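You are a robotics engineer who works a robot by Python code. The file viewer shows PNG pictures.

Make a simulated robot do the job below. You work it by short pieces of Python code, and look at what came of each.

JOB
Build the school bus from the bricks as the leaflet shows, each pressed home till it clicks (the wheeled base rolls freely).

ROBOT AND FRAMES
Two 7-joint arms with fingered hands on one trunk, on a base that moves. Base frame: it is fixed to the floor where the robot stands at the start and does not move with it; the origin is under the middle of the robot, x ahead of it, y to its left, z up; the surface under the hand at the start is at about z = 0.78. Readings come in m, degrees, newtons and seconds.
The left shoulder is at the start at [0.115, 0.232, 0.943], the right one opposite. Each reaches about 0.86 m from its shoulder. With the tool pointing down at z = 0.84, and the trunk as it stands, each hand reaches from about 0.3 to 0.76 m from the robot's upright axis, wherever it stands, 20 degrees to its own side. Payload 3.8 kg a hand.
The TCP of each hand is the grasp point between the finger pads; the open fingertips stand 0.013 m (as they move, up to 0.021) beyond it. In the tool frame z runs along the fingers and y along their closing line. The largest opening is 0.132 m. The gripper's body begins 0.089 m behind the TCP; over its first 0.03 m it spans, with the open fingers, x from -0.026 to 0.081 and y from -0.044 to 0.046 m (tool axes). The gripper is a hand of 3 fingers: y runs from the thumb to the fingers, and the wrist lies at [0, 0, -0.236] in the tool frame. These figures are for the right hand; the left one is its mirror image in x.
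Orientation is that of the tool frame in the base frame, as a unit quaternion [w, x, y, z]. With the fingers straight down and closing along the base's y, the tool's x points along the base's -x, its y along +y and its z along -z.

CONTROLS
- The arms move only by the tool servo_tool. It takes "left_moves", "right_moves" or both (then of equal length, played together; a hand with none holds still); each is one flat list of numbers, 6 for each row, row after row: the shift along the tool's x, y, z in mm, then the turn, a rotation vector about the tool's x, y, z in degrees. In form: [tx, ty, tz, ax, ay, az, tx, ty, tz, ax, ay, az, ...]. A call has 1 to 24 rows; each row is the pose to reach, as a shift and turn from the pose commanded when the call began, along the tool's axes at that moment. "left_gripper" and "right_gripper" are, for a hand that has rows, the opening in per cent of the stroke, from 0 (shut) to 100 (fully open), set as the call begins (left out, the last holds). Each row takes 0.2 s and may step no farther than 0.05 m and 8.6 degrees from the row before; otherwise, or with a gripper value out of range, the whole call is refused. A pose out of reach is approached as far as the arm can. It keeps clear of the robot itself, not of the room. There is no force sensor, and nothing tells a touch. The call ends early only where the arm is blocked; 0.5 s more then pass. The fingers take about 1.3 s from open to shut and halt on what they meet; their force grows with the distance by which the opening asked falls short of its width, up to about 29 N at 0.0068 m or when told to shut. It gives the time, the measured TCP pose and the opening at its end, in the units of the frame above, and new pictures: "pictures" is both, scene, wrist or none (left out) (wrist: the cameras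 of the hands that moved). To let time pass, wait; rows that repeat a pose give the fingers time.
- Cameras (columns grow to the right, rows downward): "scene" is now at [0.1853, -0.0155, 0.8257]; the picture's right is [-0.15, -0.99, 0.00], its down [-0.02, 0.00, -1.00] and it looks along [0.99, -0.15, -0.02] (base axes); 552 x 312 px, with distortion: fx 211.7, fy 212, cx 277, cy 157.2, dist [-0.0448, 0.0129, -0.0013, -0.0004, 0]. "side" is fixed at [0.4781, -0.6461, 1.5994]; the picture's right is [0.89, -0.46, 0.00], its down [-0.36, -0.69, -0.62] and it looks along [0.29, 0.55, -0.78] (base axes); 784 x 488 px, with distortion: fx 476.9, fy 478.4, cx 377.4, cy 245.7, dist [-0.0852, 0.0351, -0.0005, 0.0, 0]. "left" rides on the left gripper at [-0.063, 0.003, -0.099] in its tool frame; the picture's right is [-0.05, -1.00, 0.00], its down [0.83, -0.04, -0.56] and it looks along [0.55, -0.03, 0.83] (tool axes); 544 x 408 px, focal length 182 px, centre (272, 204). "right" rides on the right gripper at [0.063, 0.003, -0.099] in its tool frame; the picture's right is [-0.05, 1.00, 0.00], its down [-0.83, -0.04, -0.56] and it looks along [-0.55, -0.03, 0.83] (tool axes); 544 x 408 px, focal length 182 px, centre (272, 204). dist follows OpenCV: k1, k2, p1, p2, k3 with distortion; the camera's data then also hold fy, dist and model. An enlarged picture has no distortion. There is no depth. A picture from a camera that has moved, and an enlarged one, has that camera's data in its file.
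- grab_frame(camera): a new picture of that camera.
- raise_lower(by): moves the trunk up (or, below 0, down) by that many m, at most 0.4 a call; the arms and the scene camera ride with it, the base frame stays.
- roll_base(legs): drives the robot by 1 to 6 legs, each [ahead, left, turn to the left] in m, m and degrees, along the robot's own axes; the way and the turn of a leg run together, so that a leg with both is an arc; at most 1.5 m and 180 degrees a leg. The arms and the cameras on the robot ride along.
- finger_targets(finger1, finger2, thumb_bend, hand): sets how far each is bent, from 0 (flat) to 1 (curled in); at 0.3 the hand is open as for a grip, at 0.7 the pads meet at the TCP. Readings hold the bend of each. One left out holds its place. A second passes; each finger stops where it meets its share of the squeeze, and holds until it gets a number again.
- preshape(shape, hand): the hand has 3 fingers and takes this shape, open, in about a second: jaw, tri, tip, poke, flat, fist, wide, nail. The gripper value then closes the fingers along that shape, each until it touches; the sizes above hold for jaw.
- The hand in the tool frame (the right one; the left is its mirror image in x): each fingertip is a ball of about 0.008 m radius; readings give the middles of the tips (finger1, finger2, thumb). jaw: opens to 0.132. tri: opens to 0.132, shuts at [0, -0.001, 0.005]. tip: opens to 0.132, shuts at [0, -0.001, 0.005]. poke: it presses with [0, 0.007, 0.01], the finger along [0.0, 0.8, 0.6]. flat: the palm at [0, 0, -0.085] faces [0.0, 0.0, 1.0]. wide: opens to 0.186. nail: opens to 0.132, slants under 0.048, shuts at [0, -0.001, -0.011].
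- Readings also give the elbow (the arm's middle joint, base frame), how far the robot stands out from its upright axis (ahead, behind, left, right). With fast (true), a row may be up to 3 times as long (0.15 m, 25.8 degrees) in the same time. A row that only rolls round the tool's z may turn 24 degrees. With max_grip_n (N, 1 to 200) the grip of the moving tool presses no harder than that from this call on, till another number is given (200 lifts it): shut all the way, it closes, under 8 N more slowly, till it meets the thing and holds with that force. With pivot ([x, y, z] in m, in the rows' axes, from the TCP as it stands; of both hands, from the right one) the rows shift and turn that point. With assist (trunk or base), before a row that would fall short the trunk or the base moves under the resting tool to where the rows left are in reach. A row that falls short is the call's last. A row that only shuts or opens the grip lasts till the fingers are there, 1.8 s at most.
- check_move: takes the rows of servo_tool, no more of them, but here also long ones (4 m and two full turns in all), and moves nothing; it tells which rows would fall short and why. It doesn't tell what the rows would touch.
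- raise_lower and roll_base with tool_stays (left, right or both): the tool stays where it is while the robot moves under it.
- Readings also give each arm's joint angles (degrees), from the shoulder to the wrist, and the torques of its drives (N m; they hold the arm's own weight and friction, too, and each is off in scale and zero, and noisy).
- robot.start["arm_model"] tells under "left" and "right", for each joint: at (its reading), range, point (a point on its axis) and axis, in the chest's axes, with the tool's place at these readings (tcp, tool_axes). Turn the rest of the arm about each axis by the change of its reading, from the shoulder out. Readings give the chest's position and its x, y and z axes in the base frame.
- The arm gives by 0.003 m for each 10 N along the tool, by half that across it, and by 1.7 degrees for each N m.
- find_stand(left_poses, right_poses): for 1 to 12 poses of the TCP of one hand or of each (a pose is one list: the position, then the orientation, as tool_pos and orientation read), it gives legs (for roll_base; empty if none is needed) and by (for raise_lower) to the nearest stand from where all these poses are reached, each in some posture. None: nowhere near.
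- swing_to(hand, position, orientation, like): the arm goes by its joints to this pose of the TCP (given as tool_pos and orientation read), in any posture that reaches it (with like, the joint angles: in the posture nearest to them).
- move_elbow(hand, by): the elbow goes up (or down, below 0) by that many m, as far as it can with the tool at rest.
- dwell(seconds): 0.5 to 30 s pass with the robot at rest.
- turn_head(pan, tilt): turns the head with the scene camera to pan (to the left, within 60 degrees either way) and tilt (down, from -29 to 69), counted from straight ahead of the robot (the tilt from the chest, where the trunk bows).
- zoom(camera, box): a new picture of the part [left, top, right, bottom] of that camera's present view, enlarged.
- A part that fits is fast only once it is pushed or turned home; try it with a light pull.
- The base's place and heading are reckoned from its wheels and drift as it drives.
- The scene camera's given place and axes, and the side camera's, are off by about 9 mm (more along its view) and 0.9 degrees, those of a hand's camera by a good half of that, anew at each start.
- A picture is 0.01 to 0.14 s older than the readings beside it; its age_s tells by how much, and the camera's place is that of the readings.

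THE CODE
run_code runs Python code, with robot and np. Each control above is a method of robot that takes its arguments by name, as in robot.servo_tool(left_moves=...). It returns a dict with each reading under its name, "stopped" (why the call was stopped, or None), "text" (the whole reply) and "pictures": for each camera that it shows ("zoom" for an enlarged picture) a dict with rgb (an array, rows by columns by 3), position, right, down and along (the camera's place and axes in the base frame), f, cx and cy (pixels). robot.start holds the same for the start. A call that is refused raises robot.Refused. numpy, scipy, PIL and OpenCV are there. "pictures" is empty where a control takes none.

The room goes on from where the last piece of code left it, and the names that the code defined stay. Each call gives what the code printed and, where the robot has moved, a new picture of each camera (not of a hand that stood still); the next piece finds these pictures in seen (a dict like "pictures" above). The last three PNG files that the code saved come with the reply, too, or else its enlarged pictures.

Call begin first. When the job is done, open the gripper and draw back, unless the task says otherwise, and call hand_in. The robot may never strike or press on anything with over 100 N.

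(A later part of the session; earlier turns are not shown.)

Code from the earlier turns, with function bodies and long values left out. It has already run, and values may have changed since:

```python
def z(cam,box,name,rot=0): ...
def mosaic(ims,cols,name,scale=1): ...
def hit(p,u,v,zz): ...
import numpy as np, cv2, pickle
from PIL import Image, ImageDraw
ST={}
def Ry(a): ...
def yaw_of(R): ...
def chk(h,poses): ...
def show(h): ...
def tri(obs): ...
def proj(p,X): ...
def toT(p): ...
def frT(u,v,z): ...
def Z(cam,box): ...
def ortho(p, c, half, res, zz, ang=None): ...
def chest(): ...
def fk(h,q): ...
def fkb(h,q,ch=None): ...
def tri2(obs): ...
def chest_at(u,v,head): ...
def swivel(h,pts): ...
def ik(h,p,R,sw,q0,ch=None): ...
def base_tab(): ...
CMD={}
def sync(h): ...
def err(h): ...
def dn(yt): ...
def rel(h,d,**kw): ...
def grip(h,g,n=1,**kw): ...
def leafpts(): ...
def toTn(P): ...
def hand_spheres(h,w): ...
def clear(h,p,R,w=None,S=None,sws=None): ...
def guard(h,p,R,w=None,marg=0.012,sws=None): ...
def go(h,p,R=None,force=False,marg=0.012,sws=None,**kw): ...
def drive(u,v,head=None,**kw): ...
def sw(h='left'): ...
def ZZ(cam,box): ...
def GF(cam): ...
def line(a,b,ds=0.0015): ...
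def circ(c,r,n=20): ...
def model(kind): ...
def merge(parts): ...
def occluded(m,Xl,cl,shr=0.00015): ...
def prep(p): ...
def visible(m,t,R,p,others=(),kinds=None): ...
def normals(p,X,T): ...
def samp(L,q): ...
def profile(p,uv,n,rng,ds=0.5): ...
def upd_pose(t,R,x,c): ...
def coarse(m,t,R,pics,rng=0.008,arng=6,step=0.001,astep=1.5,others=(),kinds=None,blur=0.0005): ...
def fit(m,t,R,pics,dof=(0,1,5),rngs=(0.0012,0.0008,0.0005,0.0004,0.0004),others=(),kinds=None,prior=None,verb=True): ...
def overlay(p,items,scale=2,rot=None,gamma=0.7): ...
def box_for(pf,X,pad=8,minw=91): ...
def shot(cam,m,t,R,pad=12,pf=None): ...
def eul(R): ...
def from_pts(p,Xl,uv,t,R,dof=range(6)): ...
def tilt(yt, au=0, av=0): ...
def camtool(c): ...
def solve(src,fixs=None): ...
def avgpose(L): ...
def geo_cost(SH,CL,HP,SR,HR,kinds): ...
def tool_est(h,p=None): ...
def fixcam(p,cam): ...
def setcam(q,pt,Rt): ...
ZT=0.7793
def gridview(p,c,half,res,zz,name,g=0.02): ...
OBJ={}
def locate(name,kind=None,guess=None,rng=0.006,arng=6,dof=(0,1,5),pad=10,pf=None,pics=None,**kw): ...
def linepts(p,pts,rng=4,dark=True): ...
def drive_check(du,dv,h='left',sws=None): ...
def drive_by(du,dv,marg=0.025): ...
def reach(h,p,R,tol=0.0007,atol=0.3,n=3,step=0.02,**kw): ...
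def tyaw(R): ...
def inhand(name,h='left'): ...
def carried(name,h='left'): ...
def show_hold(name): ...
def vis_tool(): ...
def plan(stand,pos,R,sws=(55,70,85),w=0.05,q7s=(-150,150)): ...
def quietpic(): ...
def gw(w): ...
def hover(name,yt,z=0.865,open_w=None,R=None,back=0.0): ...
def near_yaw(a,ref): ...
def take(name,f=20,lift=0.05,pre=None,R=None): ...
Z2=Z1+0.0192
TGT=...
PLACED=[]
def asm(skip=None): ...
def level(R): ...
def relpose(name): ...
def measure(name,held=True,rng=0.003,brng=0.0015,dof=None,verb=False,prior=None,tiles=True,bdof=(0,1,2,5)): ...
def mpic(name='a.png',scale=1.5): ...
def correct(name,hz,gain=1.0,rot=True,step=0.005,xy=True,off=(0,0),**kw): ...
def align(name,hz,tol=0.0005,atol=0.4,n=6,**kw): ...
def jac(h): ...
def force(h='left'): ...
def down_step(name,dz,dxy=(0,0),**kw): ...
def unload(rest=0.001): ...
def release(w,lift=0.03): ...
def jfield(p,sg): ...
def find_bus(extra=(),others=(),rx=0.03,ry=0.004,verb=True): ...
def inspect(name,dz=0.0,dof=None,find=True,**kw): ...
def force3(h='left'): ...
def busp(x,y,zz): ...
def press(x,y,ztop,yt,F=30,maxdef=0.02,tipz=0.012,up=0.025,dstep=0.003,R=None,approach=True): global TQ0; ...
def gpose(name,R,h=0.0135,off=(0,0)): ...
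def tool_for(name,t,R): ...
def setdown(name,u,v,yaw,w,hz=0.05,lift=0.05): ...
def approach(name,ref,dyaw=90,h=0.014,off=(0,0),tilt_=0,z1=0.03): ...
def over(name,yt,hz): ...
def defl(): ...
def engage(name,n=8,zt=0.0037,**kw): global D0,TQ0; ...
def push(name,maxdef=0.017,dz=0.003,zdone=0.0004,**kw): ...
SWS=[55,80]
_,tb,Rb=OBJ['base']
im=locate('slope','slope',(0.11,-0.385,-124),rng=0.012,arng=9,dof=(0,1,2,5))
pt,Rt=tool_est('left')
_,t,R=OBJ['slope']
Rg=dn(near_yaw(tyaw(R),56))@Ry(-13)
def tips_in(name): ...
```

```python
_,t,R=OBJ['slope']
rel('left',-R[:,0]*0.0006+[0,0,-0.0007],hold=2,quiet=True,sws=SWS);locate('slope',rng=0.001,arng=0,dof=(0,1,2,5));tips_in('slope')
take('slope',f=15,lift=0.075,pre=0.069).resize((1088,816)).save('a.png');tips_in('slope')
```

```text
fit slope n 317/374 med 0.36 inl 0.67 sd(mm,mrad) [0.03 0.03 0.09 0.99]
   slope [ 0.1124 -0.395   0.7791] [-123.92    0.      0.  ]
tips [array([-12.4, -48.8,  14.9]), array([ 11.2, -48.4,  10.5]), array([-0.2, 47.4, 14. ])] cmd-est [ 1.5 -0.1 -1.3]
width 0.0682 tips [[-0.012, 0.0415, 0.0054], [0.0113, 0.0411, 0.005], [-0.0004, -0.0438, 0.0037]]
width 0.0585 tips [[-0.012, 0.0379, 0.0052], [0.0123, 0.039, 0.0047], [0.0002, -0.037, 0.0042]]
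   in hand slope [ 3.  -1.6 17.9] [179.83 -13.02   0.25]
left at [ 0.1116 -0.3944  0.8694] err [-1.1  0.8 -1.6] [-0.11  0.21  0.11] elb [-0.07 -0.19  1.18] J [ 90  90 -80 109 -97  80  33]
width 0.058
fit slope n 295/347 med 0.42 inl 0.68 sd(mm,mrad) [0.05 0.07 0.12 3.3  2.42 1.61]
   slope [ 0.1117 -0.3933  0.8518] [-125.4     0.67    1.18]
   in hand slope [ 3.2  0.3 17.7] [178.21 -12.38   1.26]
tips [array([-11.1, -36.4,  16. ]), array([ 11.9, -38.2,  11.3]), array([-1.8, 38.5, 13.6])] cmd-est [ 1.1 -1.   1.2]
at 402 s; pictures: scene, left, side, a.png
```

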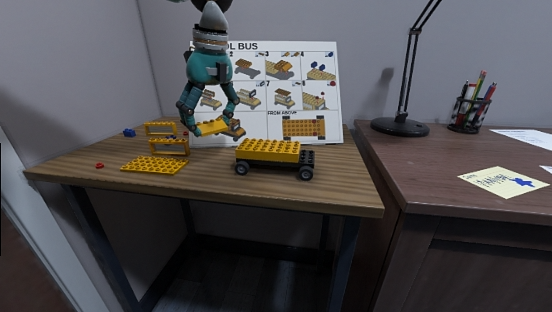

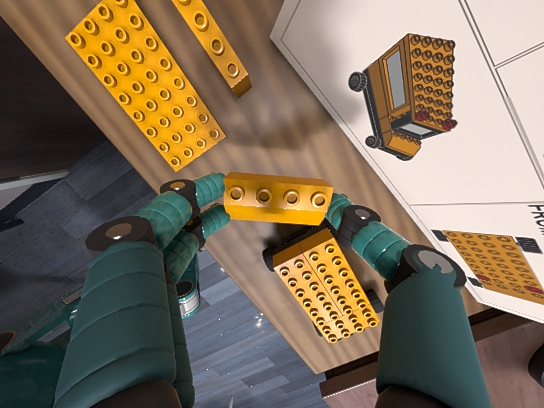

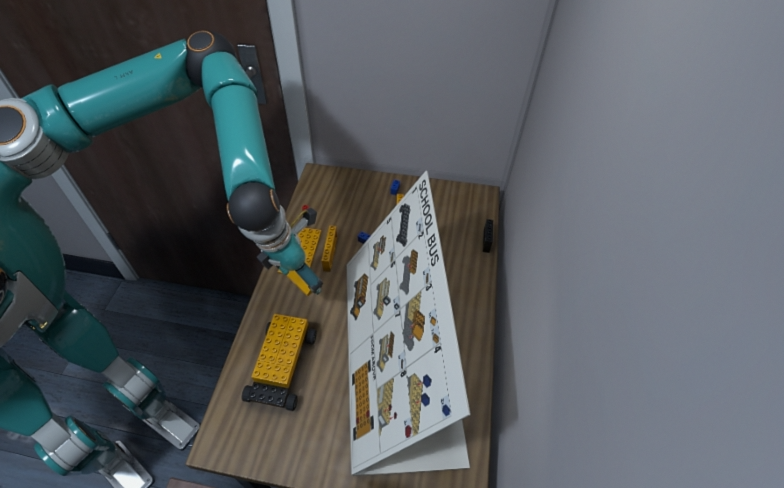

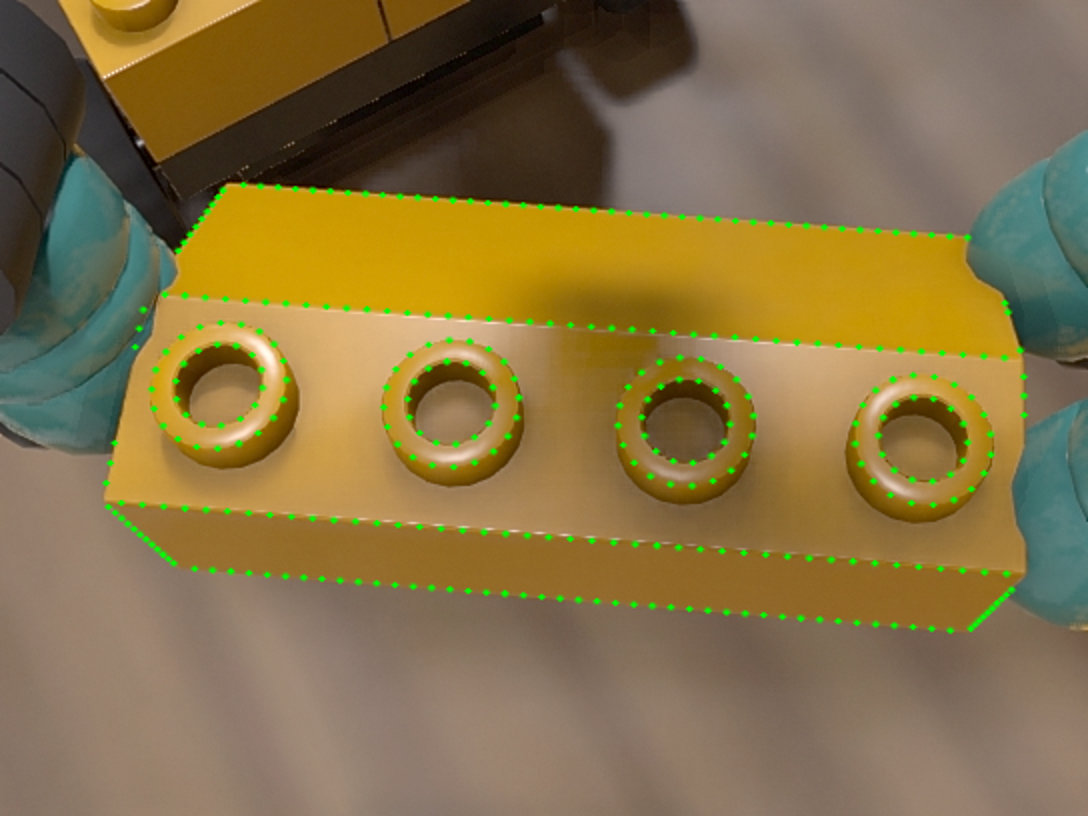

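```python
rel('left',[0,0,0.02],sws=SWS)
over('slope',90,0.05)
measure('slope')
correct('slope',0.028,off=(0.003,0));measure('slope')
correct('slope',0.015,off=(0.003,0));measure('slope')
correct('slope',0.0075,off=(0.0015,0));d,_=measure('slope')
ok=engage('slope')
mpic();z('scene',[250,120,360,182],'b.png')
```

```text
left at [ 0.1118 -0.3952  0.8894] err [-1.4 -0.  -1.6] [0.02 0.23 0.01] elb [-0.08 -0.19  1.18] J [ 92  91 -78 109 -95  83  32]
left at [ 0.1032 -0.6047  0.8779] err [-0.2  0.9 -1.5] [-0.05 -0.12  0.03] elb [-0.   -0.38  1.14] J [100  54 -78  82 -90  96  76]
  bus [ 0.1026 -0.54    0.799 ] -89.67 moved [-0.5 -0.3  0.4] score 0.71 next 0.64 inl 0.64
  slope rel mm [-0.01 -0.06 48.32] yaw,pitch,roll [ 0.03  0.23 -0.25] inl 0.66 0.64 bus [ 0.1026 -0.54    0.7989] -89.69 hand [ 3.   0.4 17.6]
  slope rel mm [ 3.41  1.18 28.74] yaw,pitch,roll [-0.04 -0.03 -0.15] inl 0.70 0.65 bus [ 0.1027 -0.5402  0.7991] -89.71 hand [ 2.9  0.3 17.6]
  slope rel mm [ 4.   -0.38 14.  ] yaw,pitch,roll [-0.06 -0.13 -0.12] inl 0.69 0.70 bus [ 0.102  -0.5402  0.7988] -89.7 hand [ 3.   0.3 17.6]
  slope rel mm [0.7  0.67 7.49] yaw,pitch,roll [-0.06 -0.07  0.23] inl 0.72 0.70 bus [ 0.1022 -0.54    0.7984] -89.76 hand [ 3.   0.4 17.6]
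cmd-est [-0.5  0.2  1.2] F 0.2 w 0.058   slope rel mm [-0.2   0.42  6.43] yaw,pitch,roll [-0.08 -0.14  0.23] inl 0.71 0.69 bus [ 0.1019 -0.5401  0.799 ] -89.76 hand [ 3.   0.4 17.6]
cmd-est [-0.8  0.1  0.9] F 0.5 w 0.058   slope rel mm [-0.08 -0.54  5.35] yaw,pitch,roll [-0.1  -0.13  0.28] inl 0.71 0.72 bus [ 0.1027 -0.5398  0.7989] -89.75 hand [ 3.   0.3 17.6]
cmd-est [-0.5 -0.7  0.8] F 2.2 w 0.058   slope rel mm [ 0.86 -0.25  4.11] yaw,pitch,roll [-0.01  0.51 -0.01] inl 0.70 0.70 bus [ 0.1022 -0.5383  0.7989] -89.72 hand [ 2.9  0.2 17.5]
cmd-est [-0.1 -0.  -1. ] F 2.7 w 0.058   slope rel mm [ 0.83 -0.28  4.13] yaw,pitch,roll [-0.    0.58 -0.05] inl 0.71 0.71 bus [ 0.1022 -0.5384  0.7992] -89.74 hand [ 2.8  0.3 17.5]
cmd-est [-0.5  0.1 -0.9] F 3.0 w 0.058   slope rel mm [ 0.81 -0.28  4.14] yaw,pitch,roll [-0.02  0.64 -0.07] inl 0.71 0.74 bus [ 0.1027 -0.5377  0.7991] -89.71 hand [ 2.8  0.2 17.4]
cmd-est [-0.3  1.  -0.5] F 0.9 w 0.058   slope rel mm [ 0.16 -0.04  3.71] yaw,pitch,roll [-0.08 -0.18  0.05] inl 0.73 0.71 bus [ 0.1027 -0.5388  0.7991] -89.75 hand [ 3.   0.3 17.4]
cmd-est [ 0.2  0.1 -1. ] F 3.3 w 0.0579   slope rel mm [ 0.17 -0.07  3.69] yaw,pitch,roll [-0.1  -0.31  0.06] inl 0.71 0.74 bus [ 0.1018 -0.5384  0.7983] -89.71 hand [ 3.   0.3 17.3]
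engaged
at 414 s; pictures: scene, left, side, a.png, b.png
```

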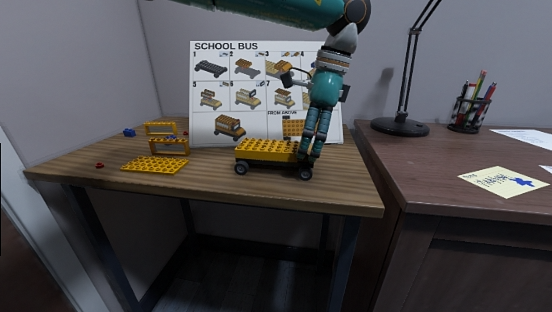

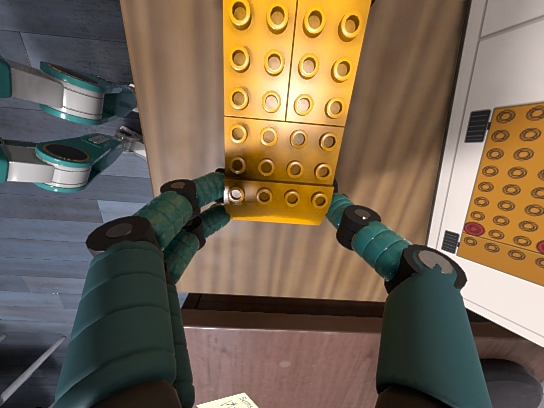

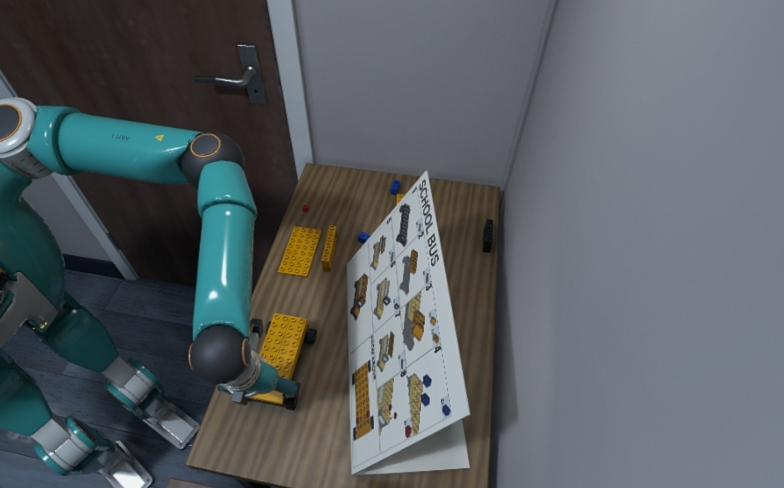

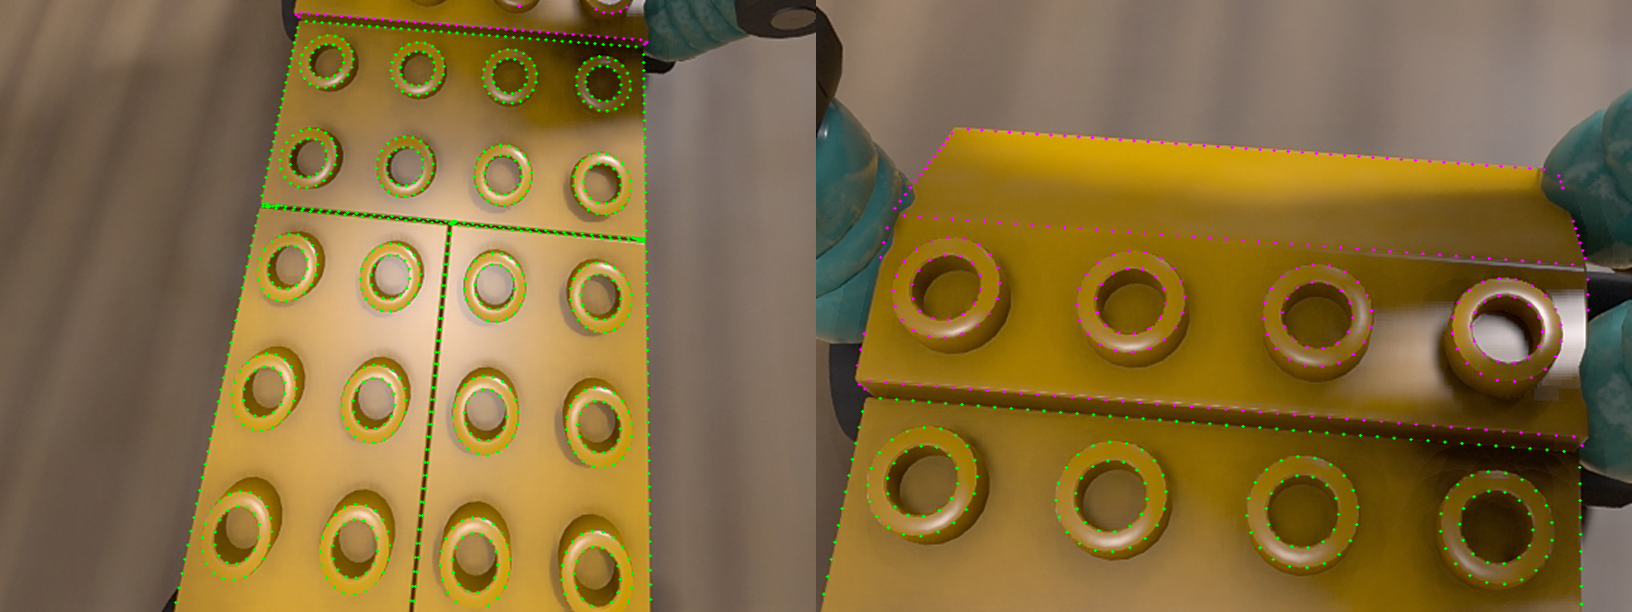

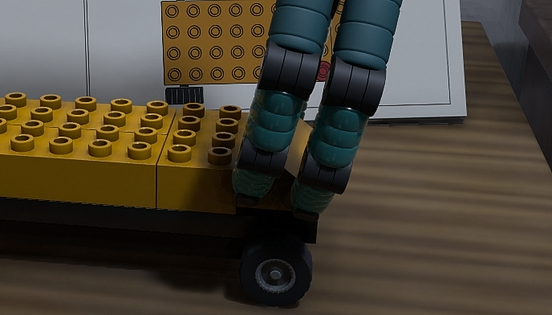

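```python
grip('left',0,max_grip_n=22)
measure('slope')
if push('slope',maxdef=0.015,dz=0.0025): down_step('slope',0.003)
mpic();z('scene',[250,120,360,182],'b.png')
```

```text
width 0.0575 tips [[-0.0121, 0.0366, 0.0052], [0.0114, 0.039, 0.0049], [0.0008, -0.0373, 0.0046]]
  slope rel mm [ 0.16 -0.06  3.64] yaw,pitch,roll [-0.07 -0.36  0.02] inl 0.70 0.75 bus [ 0.1019 -0.5384  0.7983] -89.69 hand [ 3.   0.3 17.1]
cmd-est [ 0.1 -0.2 -3.3] F 6.4 w 0.0575   slope rel mm [ 0.17 -0.12  3.53] yaw,pitch,roll [-0.07 -1.05 -0.26] inl 0.71 0.71 bus [ 0.1019 -0.5383  0.7989] -89.77 hand [ 3.1  0.3 16.6]
cmd-est [ 1.   0.9 -6. ] F 10.0 w 0.0575   slope rel mm [ 0.2  -0.05  3.23] yaw,pitch,roll [-0.04 -1.15 -0.18] inl 0.69 0.73 bus [ 0.1017 -0.5399  0.7996] -89.73 hand [ 3.1  0.3 16.4]
cmd-est [ 0.7  0.4 -8.1] F 12.1 w 0.0575   slope rel mm [ 0.2  -0.04  3.14] yaw,pitch,roll [-0.03 -1.24 -0.16] inl 0.70 0.72 bus [ 0.1017 -0.5393  0.7994] -89.72 hand [ 3.1  0.3 16.2]
cmd-est [ 0.5  1.3 -9.2] F 17.1 w 0.0575   slope rel mm [ 0.21 -0.04  2.91] yaw,pitch,roll [-0.03 -1.79 -0.07] inl 0.70 0.72 bus [ 0.1022 -0.54    0.7987] -89.71 hand [ 3.1  0.5 15.8]
cmd-est [ 0.2  0.8 -9.5] F 17.7 w 0.0575   slope rel mm [ 0.21 -0.06  0.67] yaw,pitch,roll [-0.05 -1.35  0.2 ] inl 0.73 0.75 bus [ 0.1019 -0.5393  0.7987] -89.67 hand [ 3.   0.6 15.8]
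cmd-est [  0.5   1.8 -11.4] F 20.2 w 0.0575   slope rel mm [ 0.2  -0.03  0.16] yaw,pitch,roll [-0.03 -0.45 -0.01] inl 0.71 0.72 bus [ 0.1022 -0.5402  0.7989] -89.73 hand [ 2.8  0.8 15.6]
down
cmd-est [  0.9   1.9 -12.8] F 23.5 w 0.0579   slope rel mm [ 0.15 -0.07  0.16] yaw,pitch,roll [-0.03 -0.33 -0.1 ] inl 0.70 0.72 bus [ 0.1017 -0.5406  0.7977] -89.67 hand [ 2.6  1.  15.2]
at 423 s; pictures: scene, left, side, a.png, b.png
```

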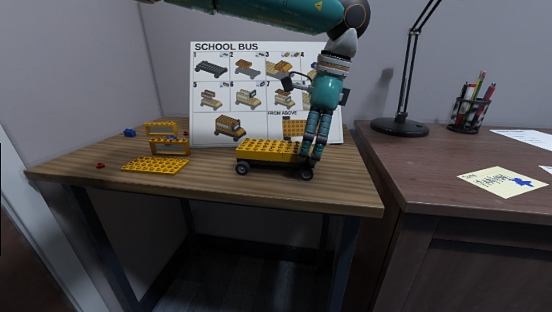

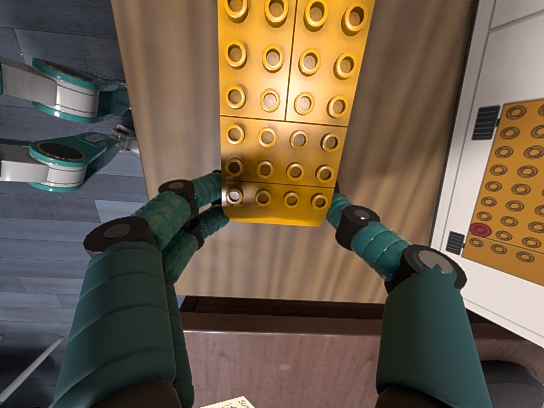

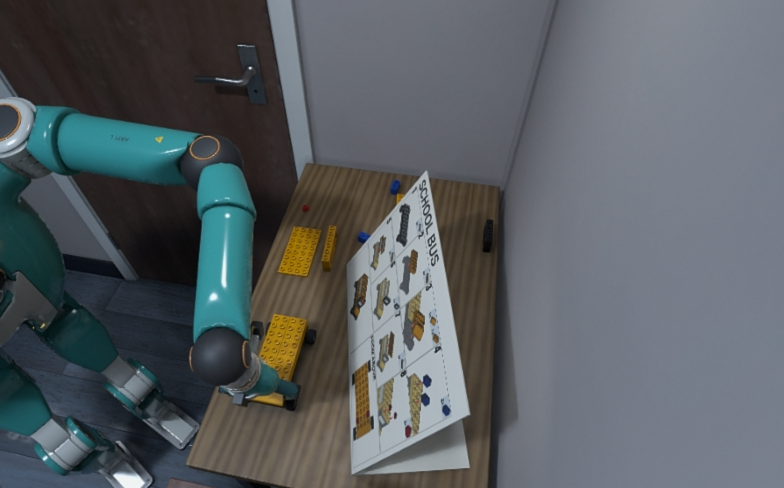

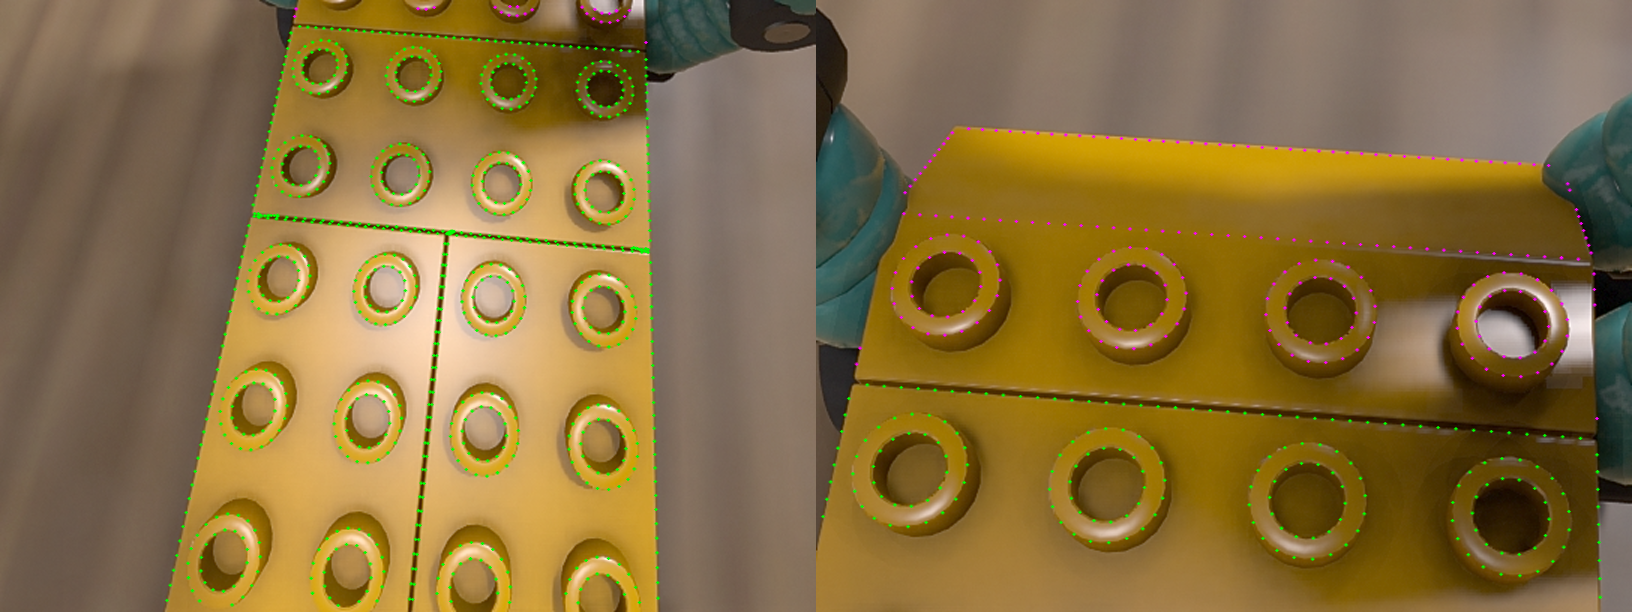

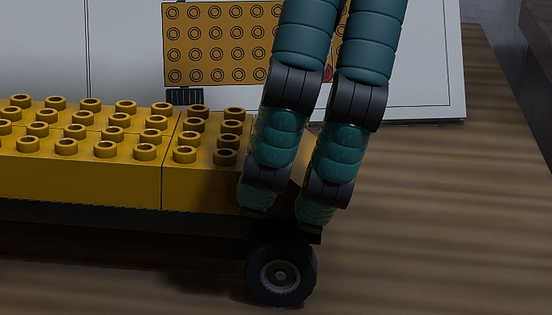

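```python
release(0.08,lift=0.045)
inspect('slope');PLACED.append('slope')
go('left',busp(0.055,0,Z2+0.04),dn(45),grip=0,sws=SWS)
go('left',busp(0.055,0,Z2+0.035),dn(0),sws=SWS)
press(0.055,0.0,Z2,0,F=26,maxdef=0.017)
press.pic.save('b.png')
grip('left',100)
go('left',busp(0.0,0.01,Z2+0.045),dn(0),sws=SWS,hold=2)
find_bus()
for n in PLACED: inspect(n,find=False,bdof=range(6))
mpic()
ims=[z('scene',[232,135,290,180],None)[1],z('scene',[275,135,333,180],None)[1]];mosaic(ims,2,'c.png',1.5)
```

```text
width 0.0726 tips [[-0.0124, 0.0451, 0.0045], [0.0118, 0.0454, 0.0042], [-0.0002, -0.0458, 0.0041]]
width 0.077 tips [[-0.0127, 0.0476, 0.0053], [0.0116, 0.0476, 0.0046], [0.0005, -0.0496, 0.0045]]
left at [ 0.1019 -0.605   0.8671] err [-0.8  0.8 -3. ] [-0.28  0.2  -0.23] elb [ 0.   -0.38  1.14] J [ 99  54 -78  82 -91  94  76]
  bus [ 0.1015 -0.5405  0.7986] -89.7 moved [-0.1 -0.2  0.9] score 0.76 next 0.63 inl 0.64
  slope rel mm [ 0.25  0.04 -0.03] yaw,pitch,roll [ 0.08 -0.38  0.18] inl 0.69 0.81 bus [ 0.1015 -0.5404  0.7983] -89.7 hand 
left at [ 0.1011 -0.5952  0.8694] err [-0.4  0.6 -0.9] [-0.11 -0.01 -0.05] elb [-0.01 -0.32  1.14] J [ 94  63 -73  92 -90  84  29]
left at [ 0.101  -0.5959  0.8651] err [-0.9  0.1 -0.2] [ 0.    0.   -0.03] elb [-0.01 -0.32  1.13] J [ 93  63 -72  92 -90  84 -16]
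left at [ 0.1025 -0.5957  0.8536] off [ 0.4 -0.6 -0.7] 0.2 n 1 elb [-0.01 -0.32  1.13] J [ 93  63 -75  91 -90  82 -16]
press (z,deflection,F) [(1.9, 1.3, 2), (1.6, 4.0, 6), (1.5, 6.9, 12), (1.9, 10.3, 14), (0.5, 11.9, 18), (0.5, 14.9, 22), (1.2, 18.6, 27)] tips [[-0.0126, 0.0006, 0.0024], [0.0115, 0.0016, 0.0028], [0.0003, -0.0046, 0.001]]
width 0.1316 tips [[-0.0118, 0.0728, 0.0059], [0.0116, 0.073, 0.006], [-0.0001, -0.0753, 0.0037]]
left at [ 0.1119 -0.5402  0.8746] err [ 0.4 -0.1 -0.7] [ 0.   -0.   -0.03] elb [-0.03 -0.28  1.15] J [ 91  72 -72  95 -88  83 -21]
  bus [ 0.1029 -0.5441  0.7985] -89.7 moved [3.7 1.3 0.2] score 0.76 next 0.56 inl 0.67
  b26A rel mm [ 0.08  0.07 -0.05] yaw,pitch,roll [0.08 0.   0.4 ] inl 0.71 0.80 bus [ 0.1028 -0.5441  0.7986] -89.65 hand 
  b26B rel mm [-0.1   0.07 -0.08] yaw,pitch,roll [ 0.02 -0.02  0.02] inl 0.72 0.79 bus [ 0.1028 -0.5441  0.7985] -89.64 hand 
  b24 rel mm [ 0.15 -0.09 -0.19] yaw,pitch,roll [ 0.01  0.18 -0.  ] inl 0.72 0.74 bus [ 0.1027 -0.5442  0.7984] -89.61 hand 
  slope rel mm [ 0.26 -0.29 -0.52] yaw,pitch,roll [-0.08 -0.15 -0.03] inl 0.71 0.74 bus [ 0.1028 -0.5442  0.7986] -89.61 hand
at 453 s; pictures: scene, left, side, b.png, a.png, c.png
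```

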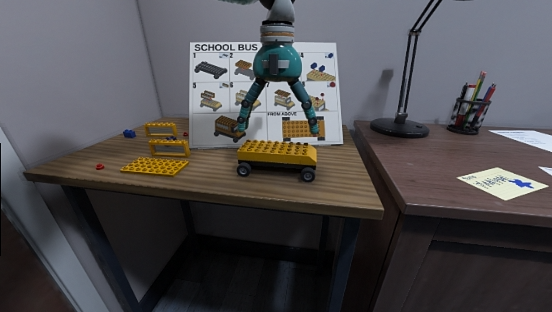

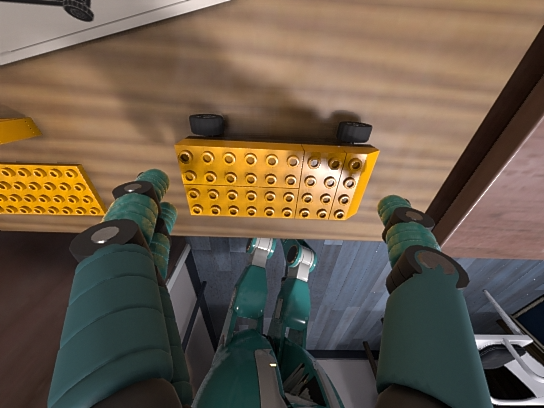

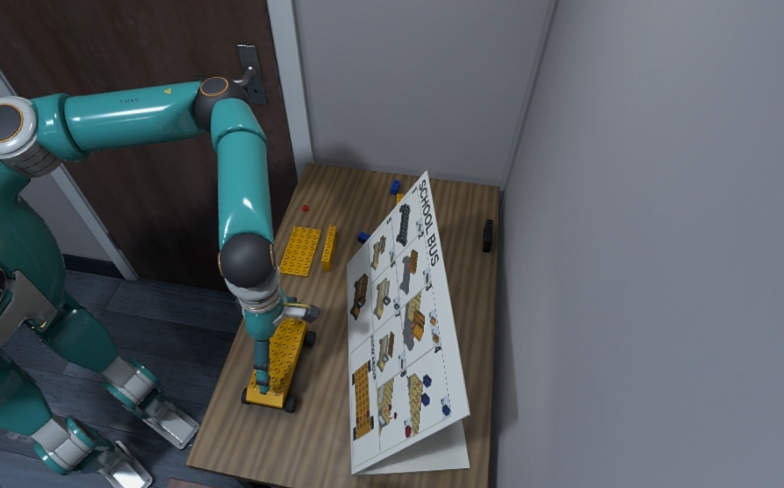

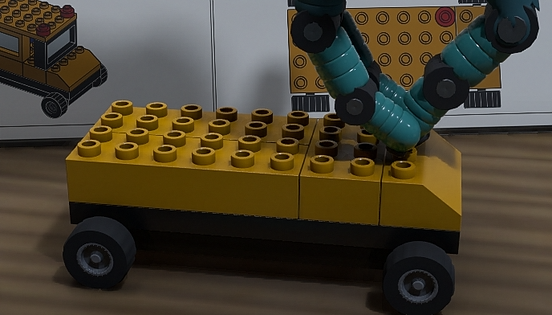

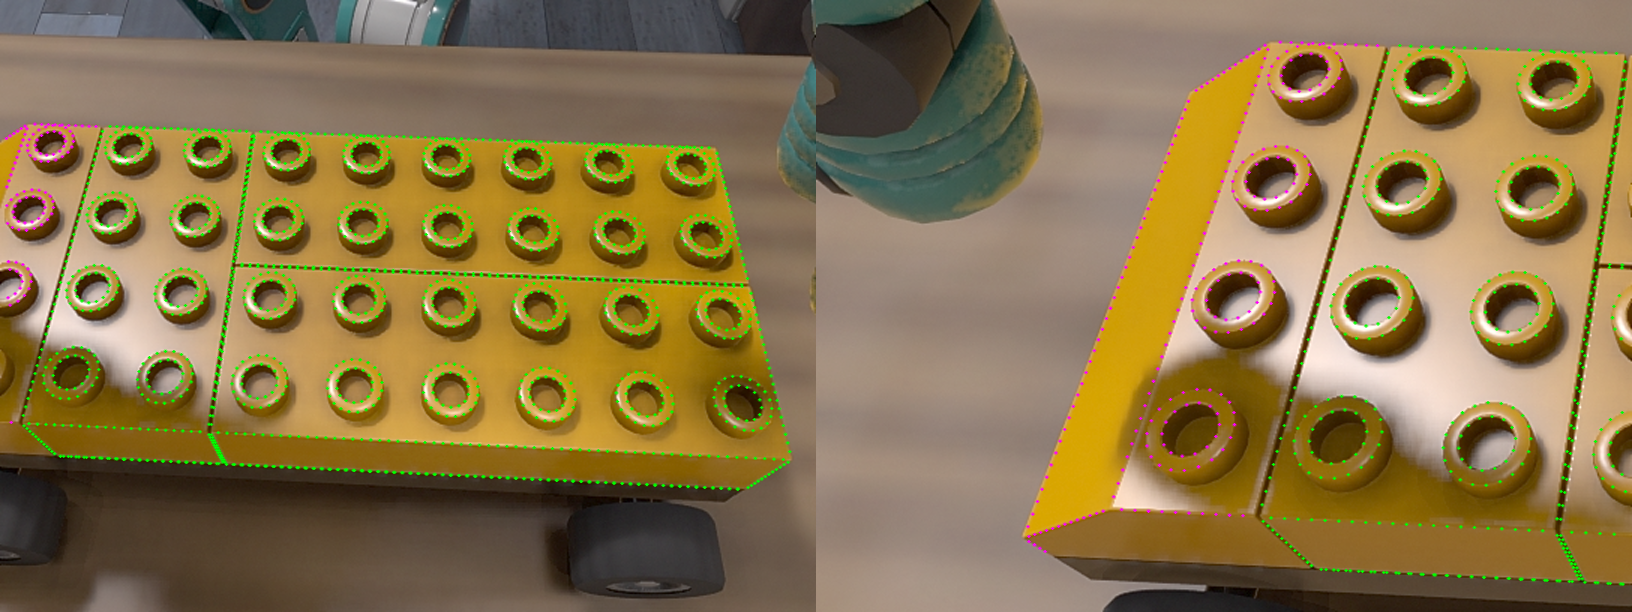

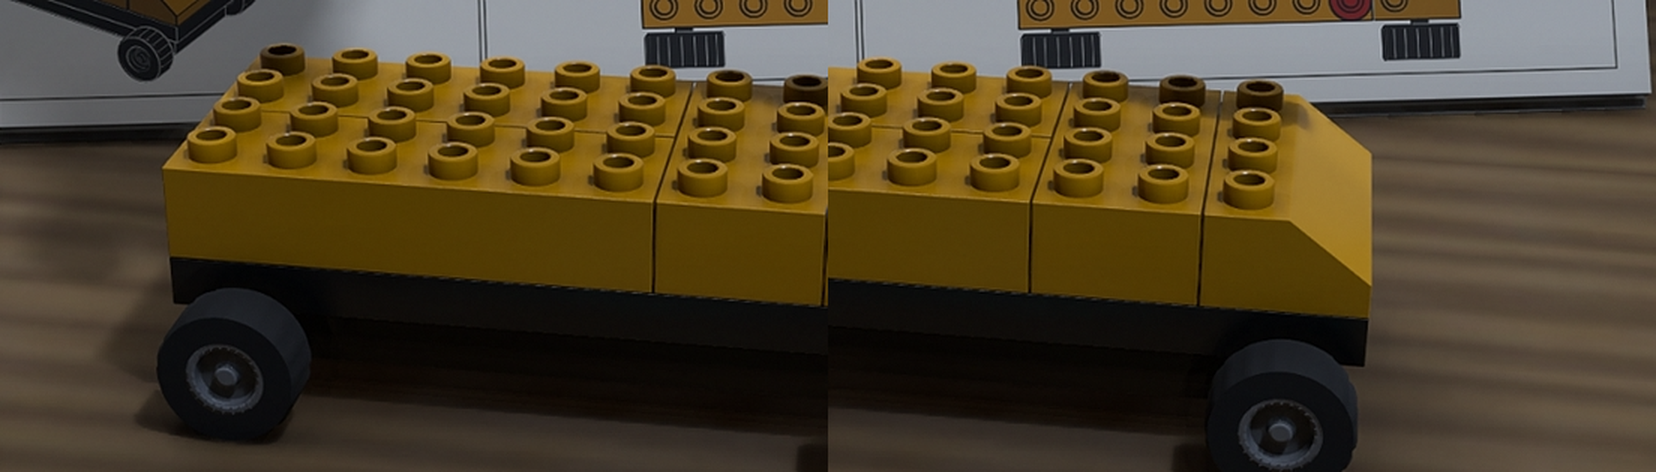

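```python
go('left',frT(0.09,-0.52,0.89),dn(100),sws=SWS,grip=gw(0.028),hold=2)
p=Z('scene',[215,0,335,150]);pt,Rt=tool_est('left')
im=Image.fromarray(((p['rgb']/255.)**0.7*255).astype(np.uint8)).resize((p['rgb'].shape[1]*2,p['rgb'].shape[0]*2));d=ImageDraw.Draw(im)
for x in np.arange(-0.1,0.061,0.02):
    for zz in np.arange(-0.24,0.021,0.02):
        u,v=proj(p,pt+Rt@np.array([x,0,zz]))[0]*2;d.ellipse([u-1.5,v-1.5,u+1.5,v+1.5],fill=(255,0,0) if abs(x)<1e-6 else (255,255,0))
im.save('a.png');print(im.size)
go('left',frT(0.09,-0.30,0.90),dn(140),sws=SWS)
go('left',frT(0.17,-0.20,0.86),dn(160),sws=SWS,hold=2)
V=GF('left')
locate('seatB',rng=0.007,dof=(0,1,5)).save('b.png')
print('leaf BL',toT(hit(V,0,0,ZT)))
```

```text
left at [ 0.0886 -0.5196  0.8882] err [-0.9  1.1 -1.8] [ 0.    0.   -0.02] elb [-0.03 -0.25  1.16] J [ 92  77 -73 103 -86  82  81]
(1104, 630)
left at [ 0.0908 -0.2973  0.8958] err [ 2.2  1.7 -4.2] [ 0.05  0.25 -0.13] elb [-0.14 -0.14  1.22] J [ 79 108 -73 104 -77  72  90]
left at [ 0.1713 -0.1978  0.8584] err [ 2.4  1.  -1.6] [-0.1   0.05  0.18] elb [-0.11 -0.16  1.18] J [ 75  98 -77  72 -71  71  84]
fit seat n 139/168 med 0.30 inl 0.72 sd(mm,mrad) [0.04 0.04 3.17]
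   seatB [ 0.1957 -0.2196  0.7793] [70.1  0.   0. ]
leaf BL [ 0.0173 -0.3366  0.7793]
at 461 s; pictures: scene, left, side, a.png, b.png
```

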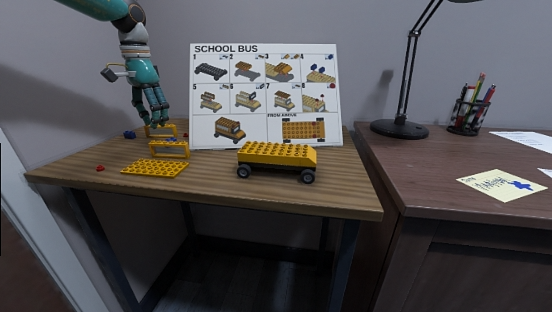

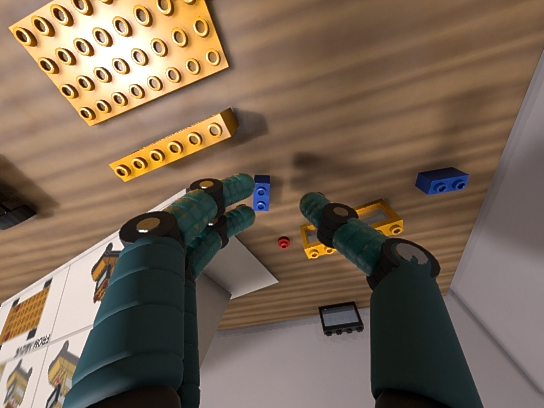

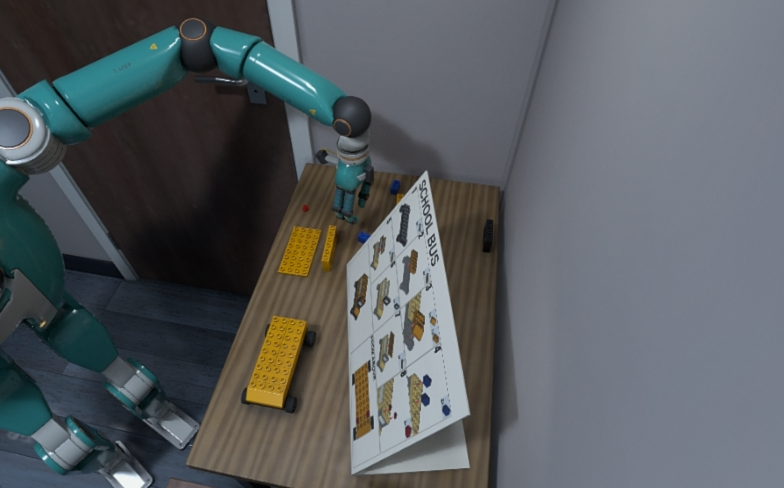

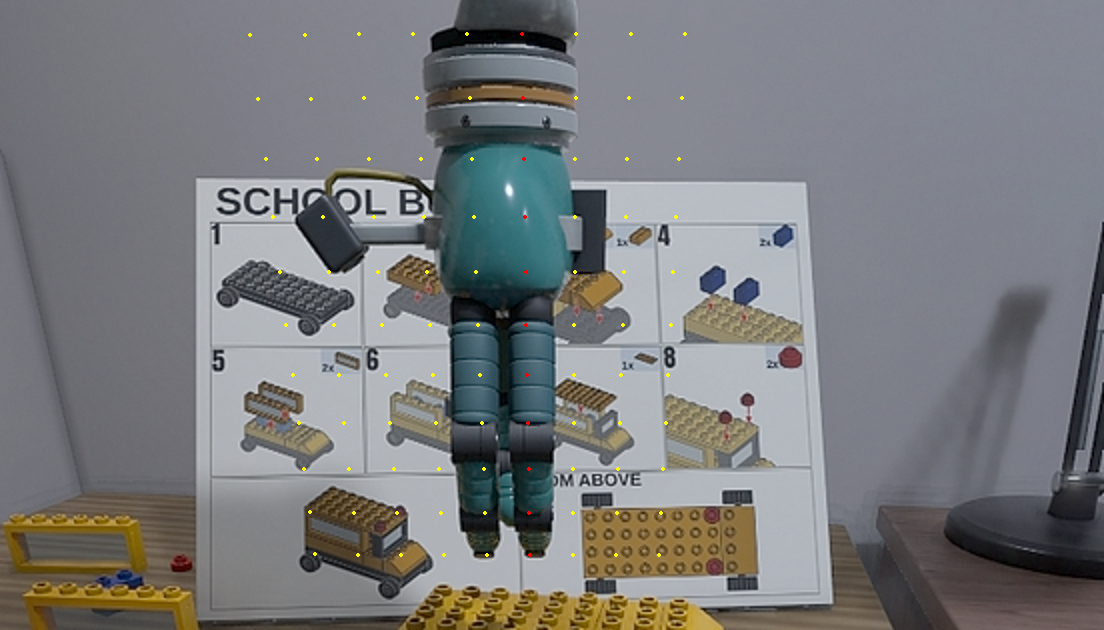

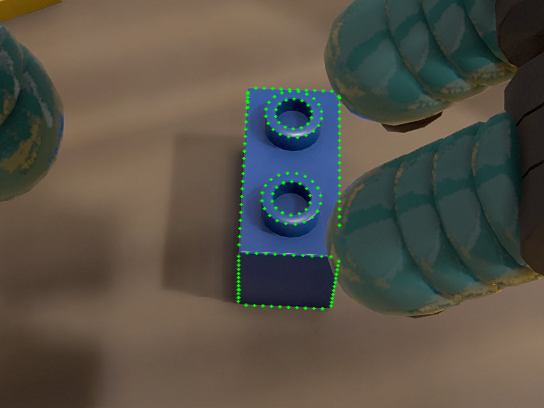

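```python
def hand_spheres(h,w):
    sx=-1 if h=='left' else 1
    S=[([0,0,-0.236],0.045),([0,0,-0.19],0.034),([0,0,-0.16],0.032),([0,0.016,-0.112],0.029),([0,-0.016,-0.112],0.029),([sx*0.066,0,-0.105],0.02),([sx*0.055,0,-0.125],0.014),([-sx*0.024,0,-0.11],0.021)]
    for f in(0,0.25,0.5,0.75,1):
        y=max(0.03*(1-f)+(w/2+0.008)*f,0.034 if f<0.7 else (0.026 if f<0.9 else 0));zz=-0.089*(1-f)+0.005*f
        S+=[([0.012,y,zz],0.011),([-0.012,y,zz],0.011),([0,-y,zz],0.012)]
    return np.array([s[0] for s in S]),np.array([s[1] for s in S])
Rg=dn(160);print({k:round(float(v),3) for k,v in clear('left',gpose('seatB',Rg,0.0155),Rg,sws=SWS)[0].items()})
def approach(name,ref,dyaw=90,h=0.014,off=(0,0),tilt_=0,z1=0.03,dof=(0,1,2,5)):
    locate(name,dof=dof)
    Rg=dn(near_yaw(tyaw(OBJ[name][2])+dyaw,ref))@Ry(-tilt_)
    reach('left',gpose(name,Rg,h,off)+[0,0,z1],Rg,tol=0.0015,n=2)
    im=locate(name,rng=0.002,arng=0,dof=dof);zb=OBJ[name][1][2]
    Rg=dn(near_yaw(tyaw(OBJ[name][2])+dyaw,ref))@Ry(-tilt_)
    reach('left',gpose(name,Rg,h+np.clip(zb-ZT,-0.0005,0.0005),off),Rg,tol=0.0009,step=0.008)
    locate(name,rng=0.001,arng=0,dof=dof);tips_in(name)
    return im
approach('seatB',160,dyaw=90,h=0.0152).save('a.png')
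```

```text
{'hand-wall': 0.213, 'hand-back': 0.271, 'hand-leaf': 0.016, 'hand-handle': 0.254, 'arm-wall': 0.135, 'arm-back': 0.295, 'arm-leaf': 0.082, 'arm-handle': 0.09}
fit seat n 138/168 med 0.28 inl 0.73 sd(mm,mrad) [0.15 0.23 0.43 3.02]
   seatB [ 0.1959 -0.2197  0.7788] [70.11  0.    0.  ]
left at [ 0.1951 -0.2192  0.8295] off [-0.4  0.9  0. ] 0.17 n 2 elb [-0.08 -0.18  1.16] J [ 75  90 -77  65 -73  70  85]
fit seat n 178/198 med 0.31 inl 0.78 sd(mm,mrad) [0.09 0.12 0.3  1.76]
   seatB [ 0.1964 -0.2195  0.7791] [70.18  0.    0.  ]
left at [ 0.1955 -0.2187  0.7994] off [-0.3  1.2  0.1] 0.42 n 3 elb [-0.08 -0.18  1.14] J [ 72  88 -78  63 -73  68  84]
fit seat n 170/181 med 0.41 inl 0.66 sd(mm,mrad) [0.09 0.1  0.19 1.88]
   seatB [ 0.1954 -0.2198  0.7797] [70.3  0.   0. ]
tips [array([-21.3,  12.3,  14.6]), array([-20.5, -12.1,  14.8]), array([23.6,  0.4, 15.9])] cmd-est [-0.9  0.   1.4]
at 465 s; pictures: scene, left, side, a.png
```

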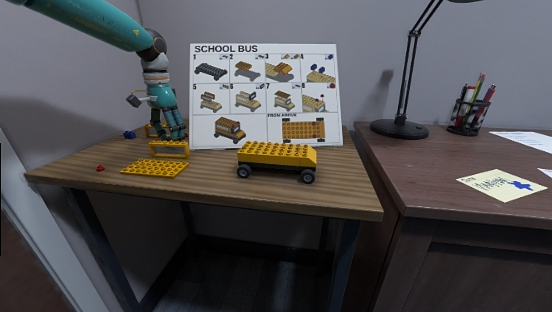

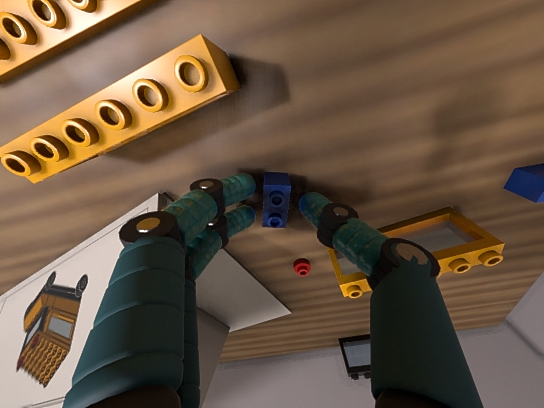

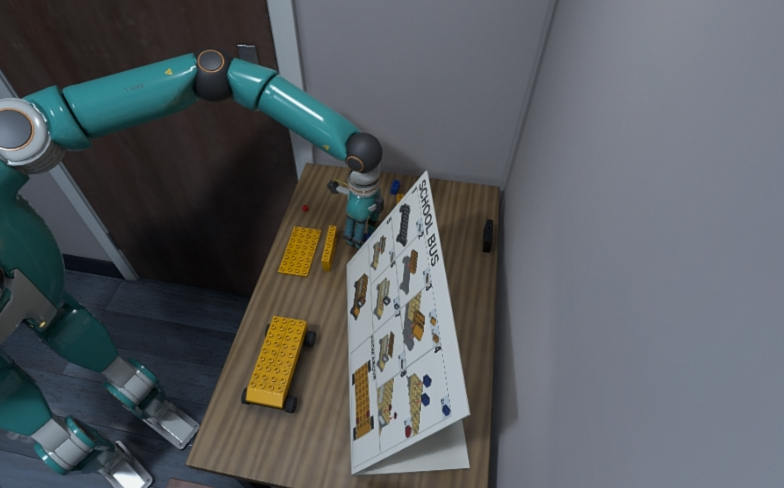

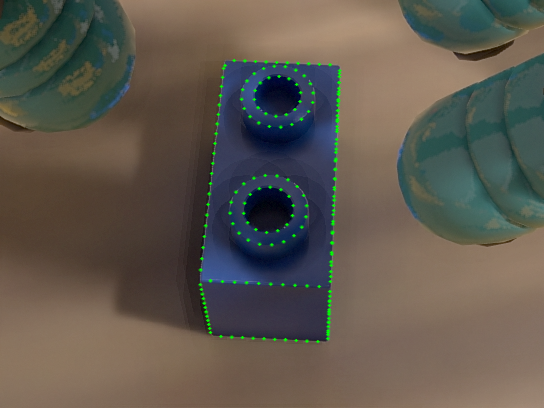

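```python
take('seatB',f=12,lift=0.08,pre=0.022).resize((816,612)).save('b.png');tips_in('seatB')
TGT['seatB'],TGT['seatA']=(-0.056,0,Z2),(-0.008,0,Z2)
go('left',frT(0.12,-0.22,0.89),dn(130),sws=SWS)
go('left',frT(0.09,-0.36,0.90),dn(50),sws=SWS)
over('seatB',0,0.035)
measure('seatB',verb=True);mpic()
```

```text
width 0.0212 tips [[-0.0117, 0.015, 0.0039], [0.0118, 0.016, 0.0044], [0.0005, -0.0165, 0.0023]]
width 0.0126 tips [[-0.012, 0.0089, 0.0053], [0.0125, 0.0084, 0.0045], [0.0002, -0.0188, 0.0029]]
   in hand seatB [ 0.3  1.  19.9] [-89.86   0.3   -0.28]
left at [ 0.195  -0.2204  0.8786] err [-0.5 -1.1 -2.2] [ 0.11  0.09 -0.04] elb [-0.09 -0.17  1.17] J [ 79  93 -75  67 -75  77  86]
width 0.0126
fit seat n 145/161 med 0.44 inl 0.66 sd(mm,mrad) [0.1  0.11 0.19 3.45 3.49 2.66]
   seatB [ 0.1982 -0.215   0.86  ] [70.26 -2.45 -0.73]
   in hand seatB [ 0.7 -5.3 19.7] [-89.89  -2.11  -0.91]
tips [array([-13.6,  12.5,  15.1]), array([-13.1, -12. ,  15.5]), array([14.2,  0.2, 16.3])] cmd-est [-0.4  1.   1.2]
left at [ 0.1202 -0.2196  0.8894] err [ 0.4  0.2 -0.6] [-0.25  0.07  0.2 ] elb [-0.15 -0.13  1.22] J [ 73 108 -74  90 -72  70  64]
left at [ 0.0908 -0.3611  0.8986] err [-0.  -1.3 -1.4] [ 0.25 -0.2   0.24] elb [-0.12 -0.15  1.2 ] J [ 80 100 -70 106 -81  76  11]
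left at [ 0.1033 -0.4845  0.8845] err [-0.3 -0.9 -0.8] [ 0.06 -0.02  0.15] elb [-0.05 -0.23  1.16] J [ 86  79 -68 101 -89  85 -23]
  bus [ 0.1034 -0.5443  0.7986] -89.6 moved [0.  0.6 0. ] score 0.73 next 0.54 inl 0.63
fit asm n 1458/2076 med 0.31 inl 0.61 sd(mm,mrad) [0.03 0.02 0.06 0.37]
fit seat n 129/142 med 0.35 inl 0.66 sd(mm,mrad) [0.11 0.08 0.15 4.3  3.58 3.51]
  seatB rel mm [ 0.78  0.81 34.3 ] yaw,pitch,roll [ 0.35 -0.02  0.77] inl 0.61 0.66 bus [ 0.1033 -0.5443  0.7985] -89.61 hand [ 0.7 -5.5 19.9]
at 478 s; pictures: scene, left, side, b.png, a.png
```

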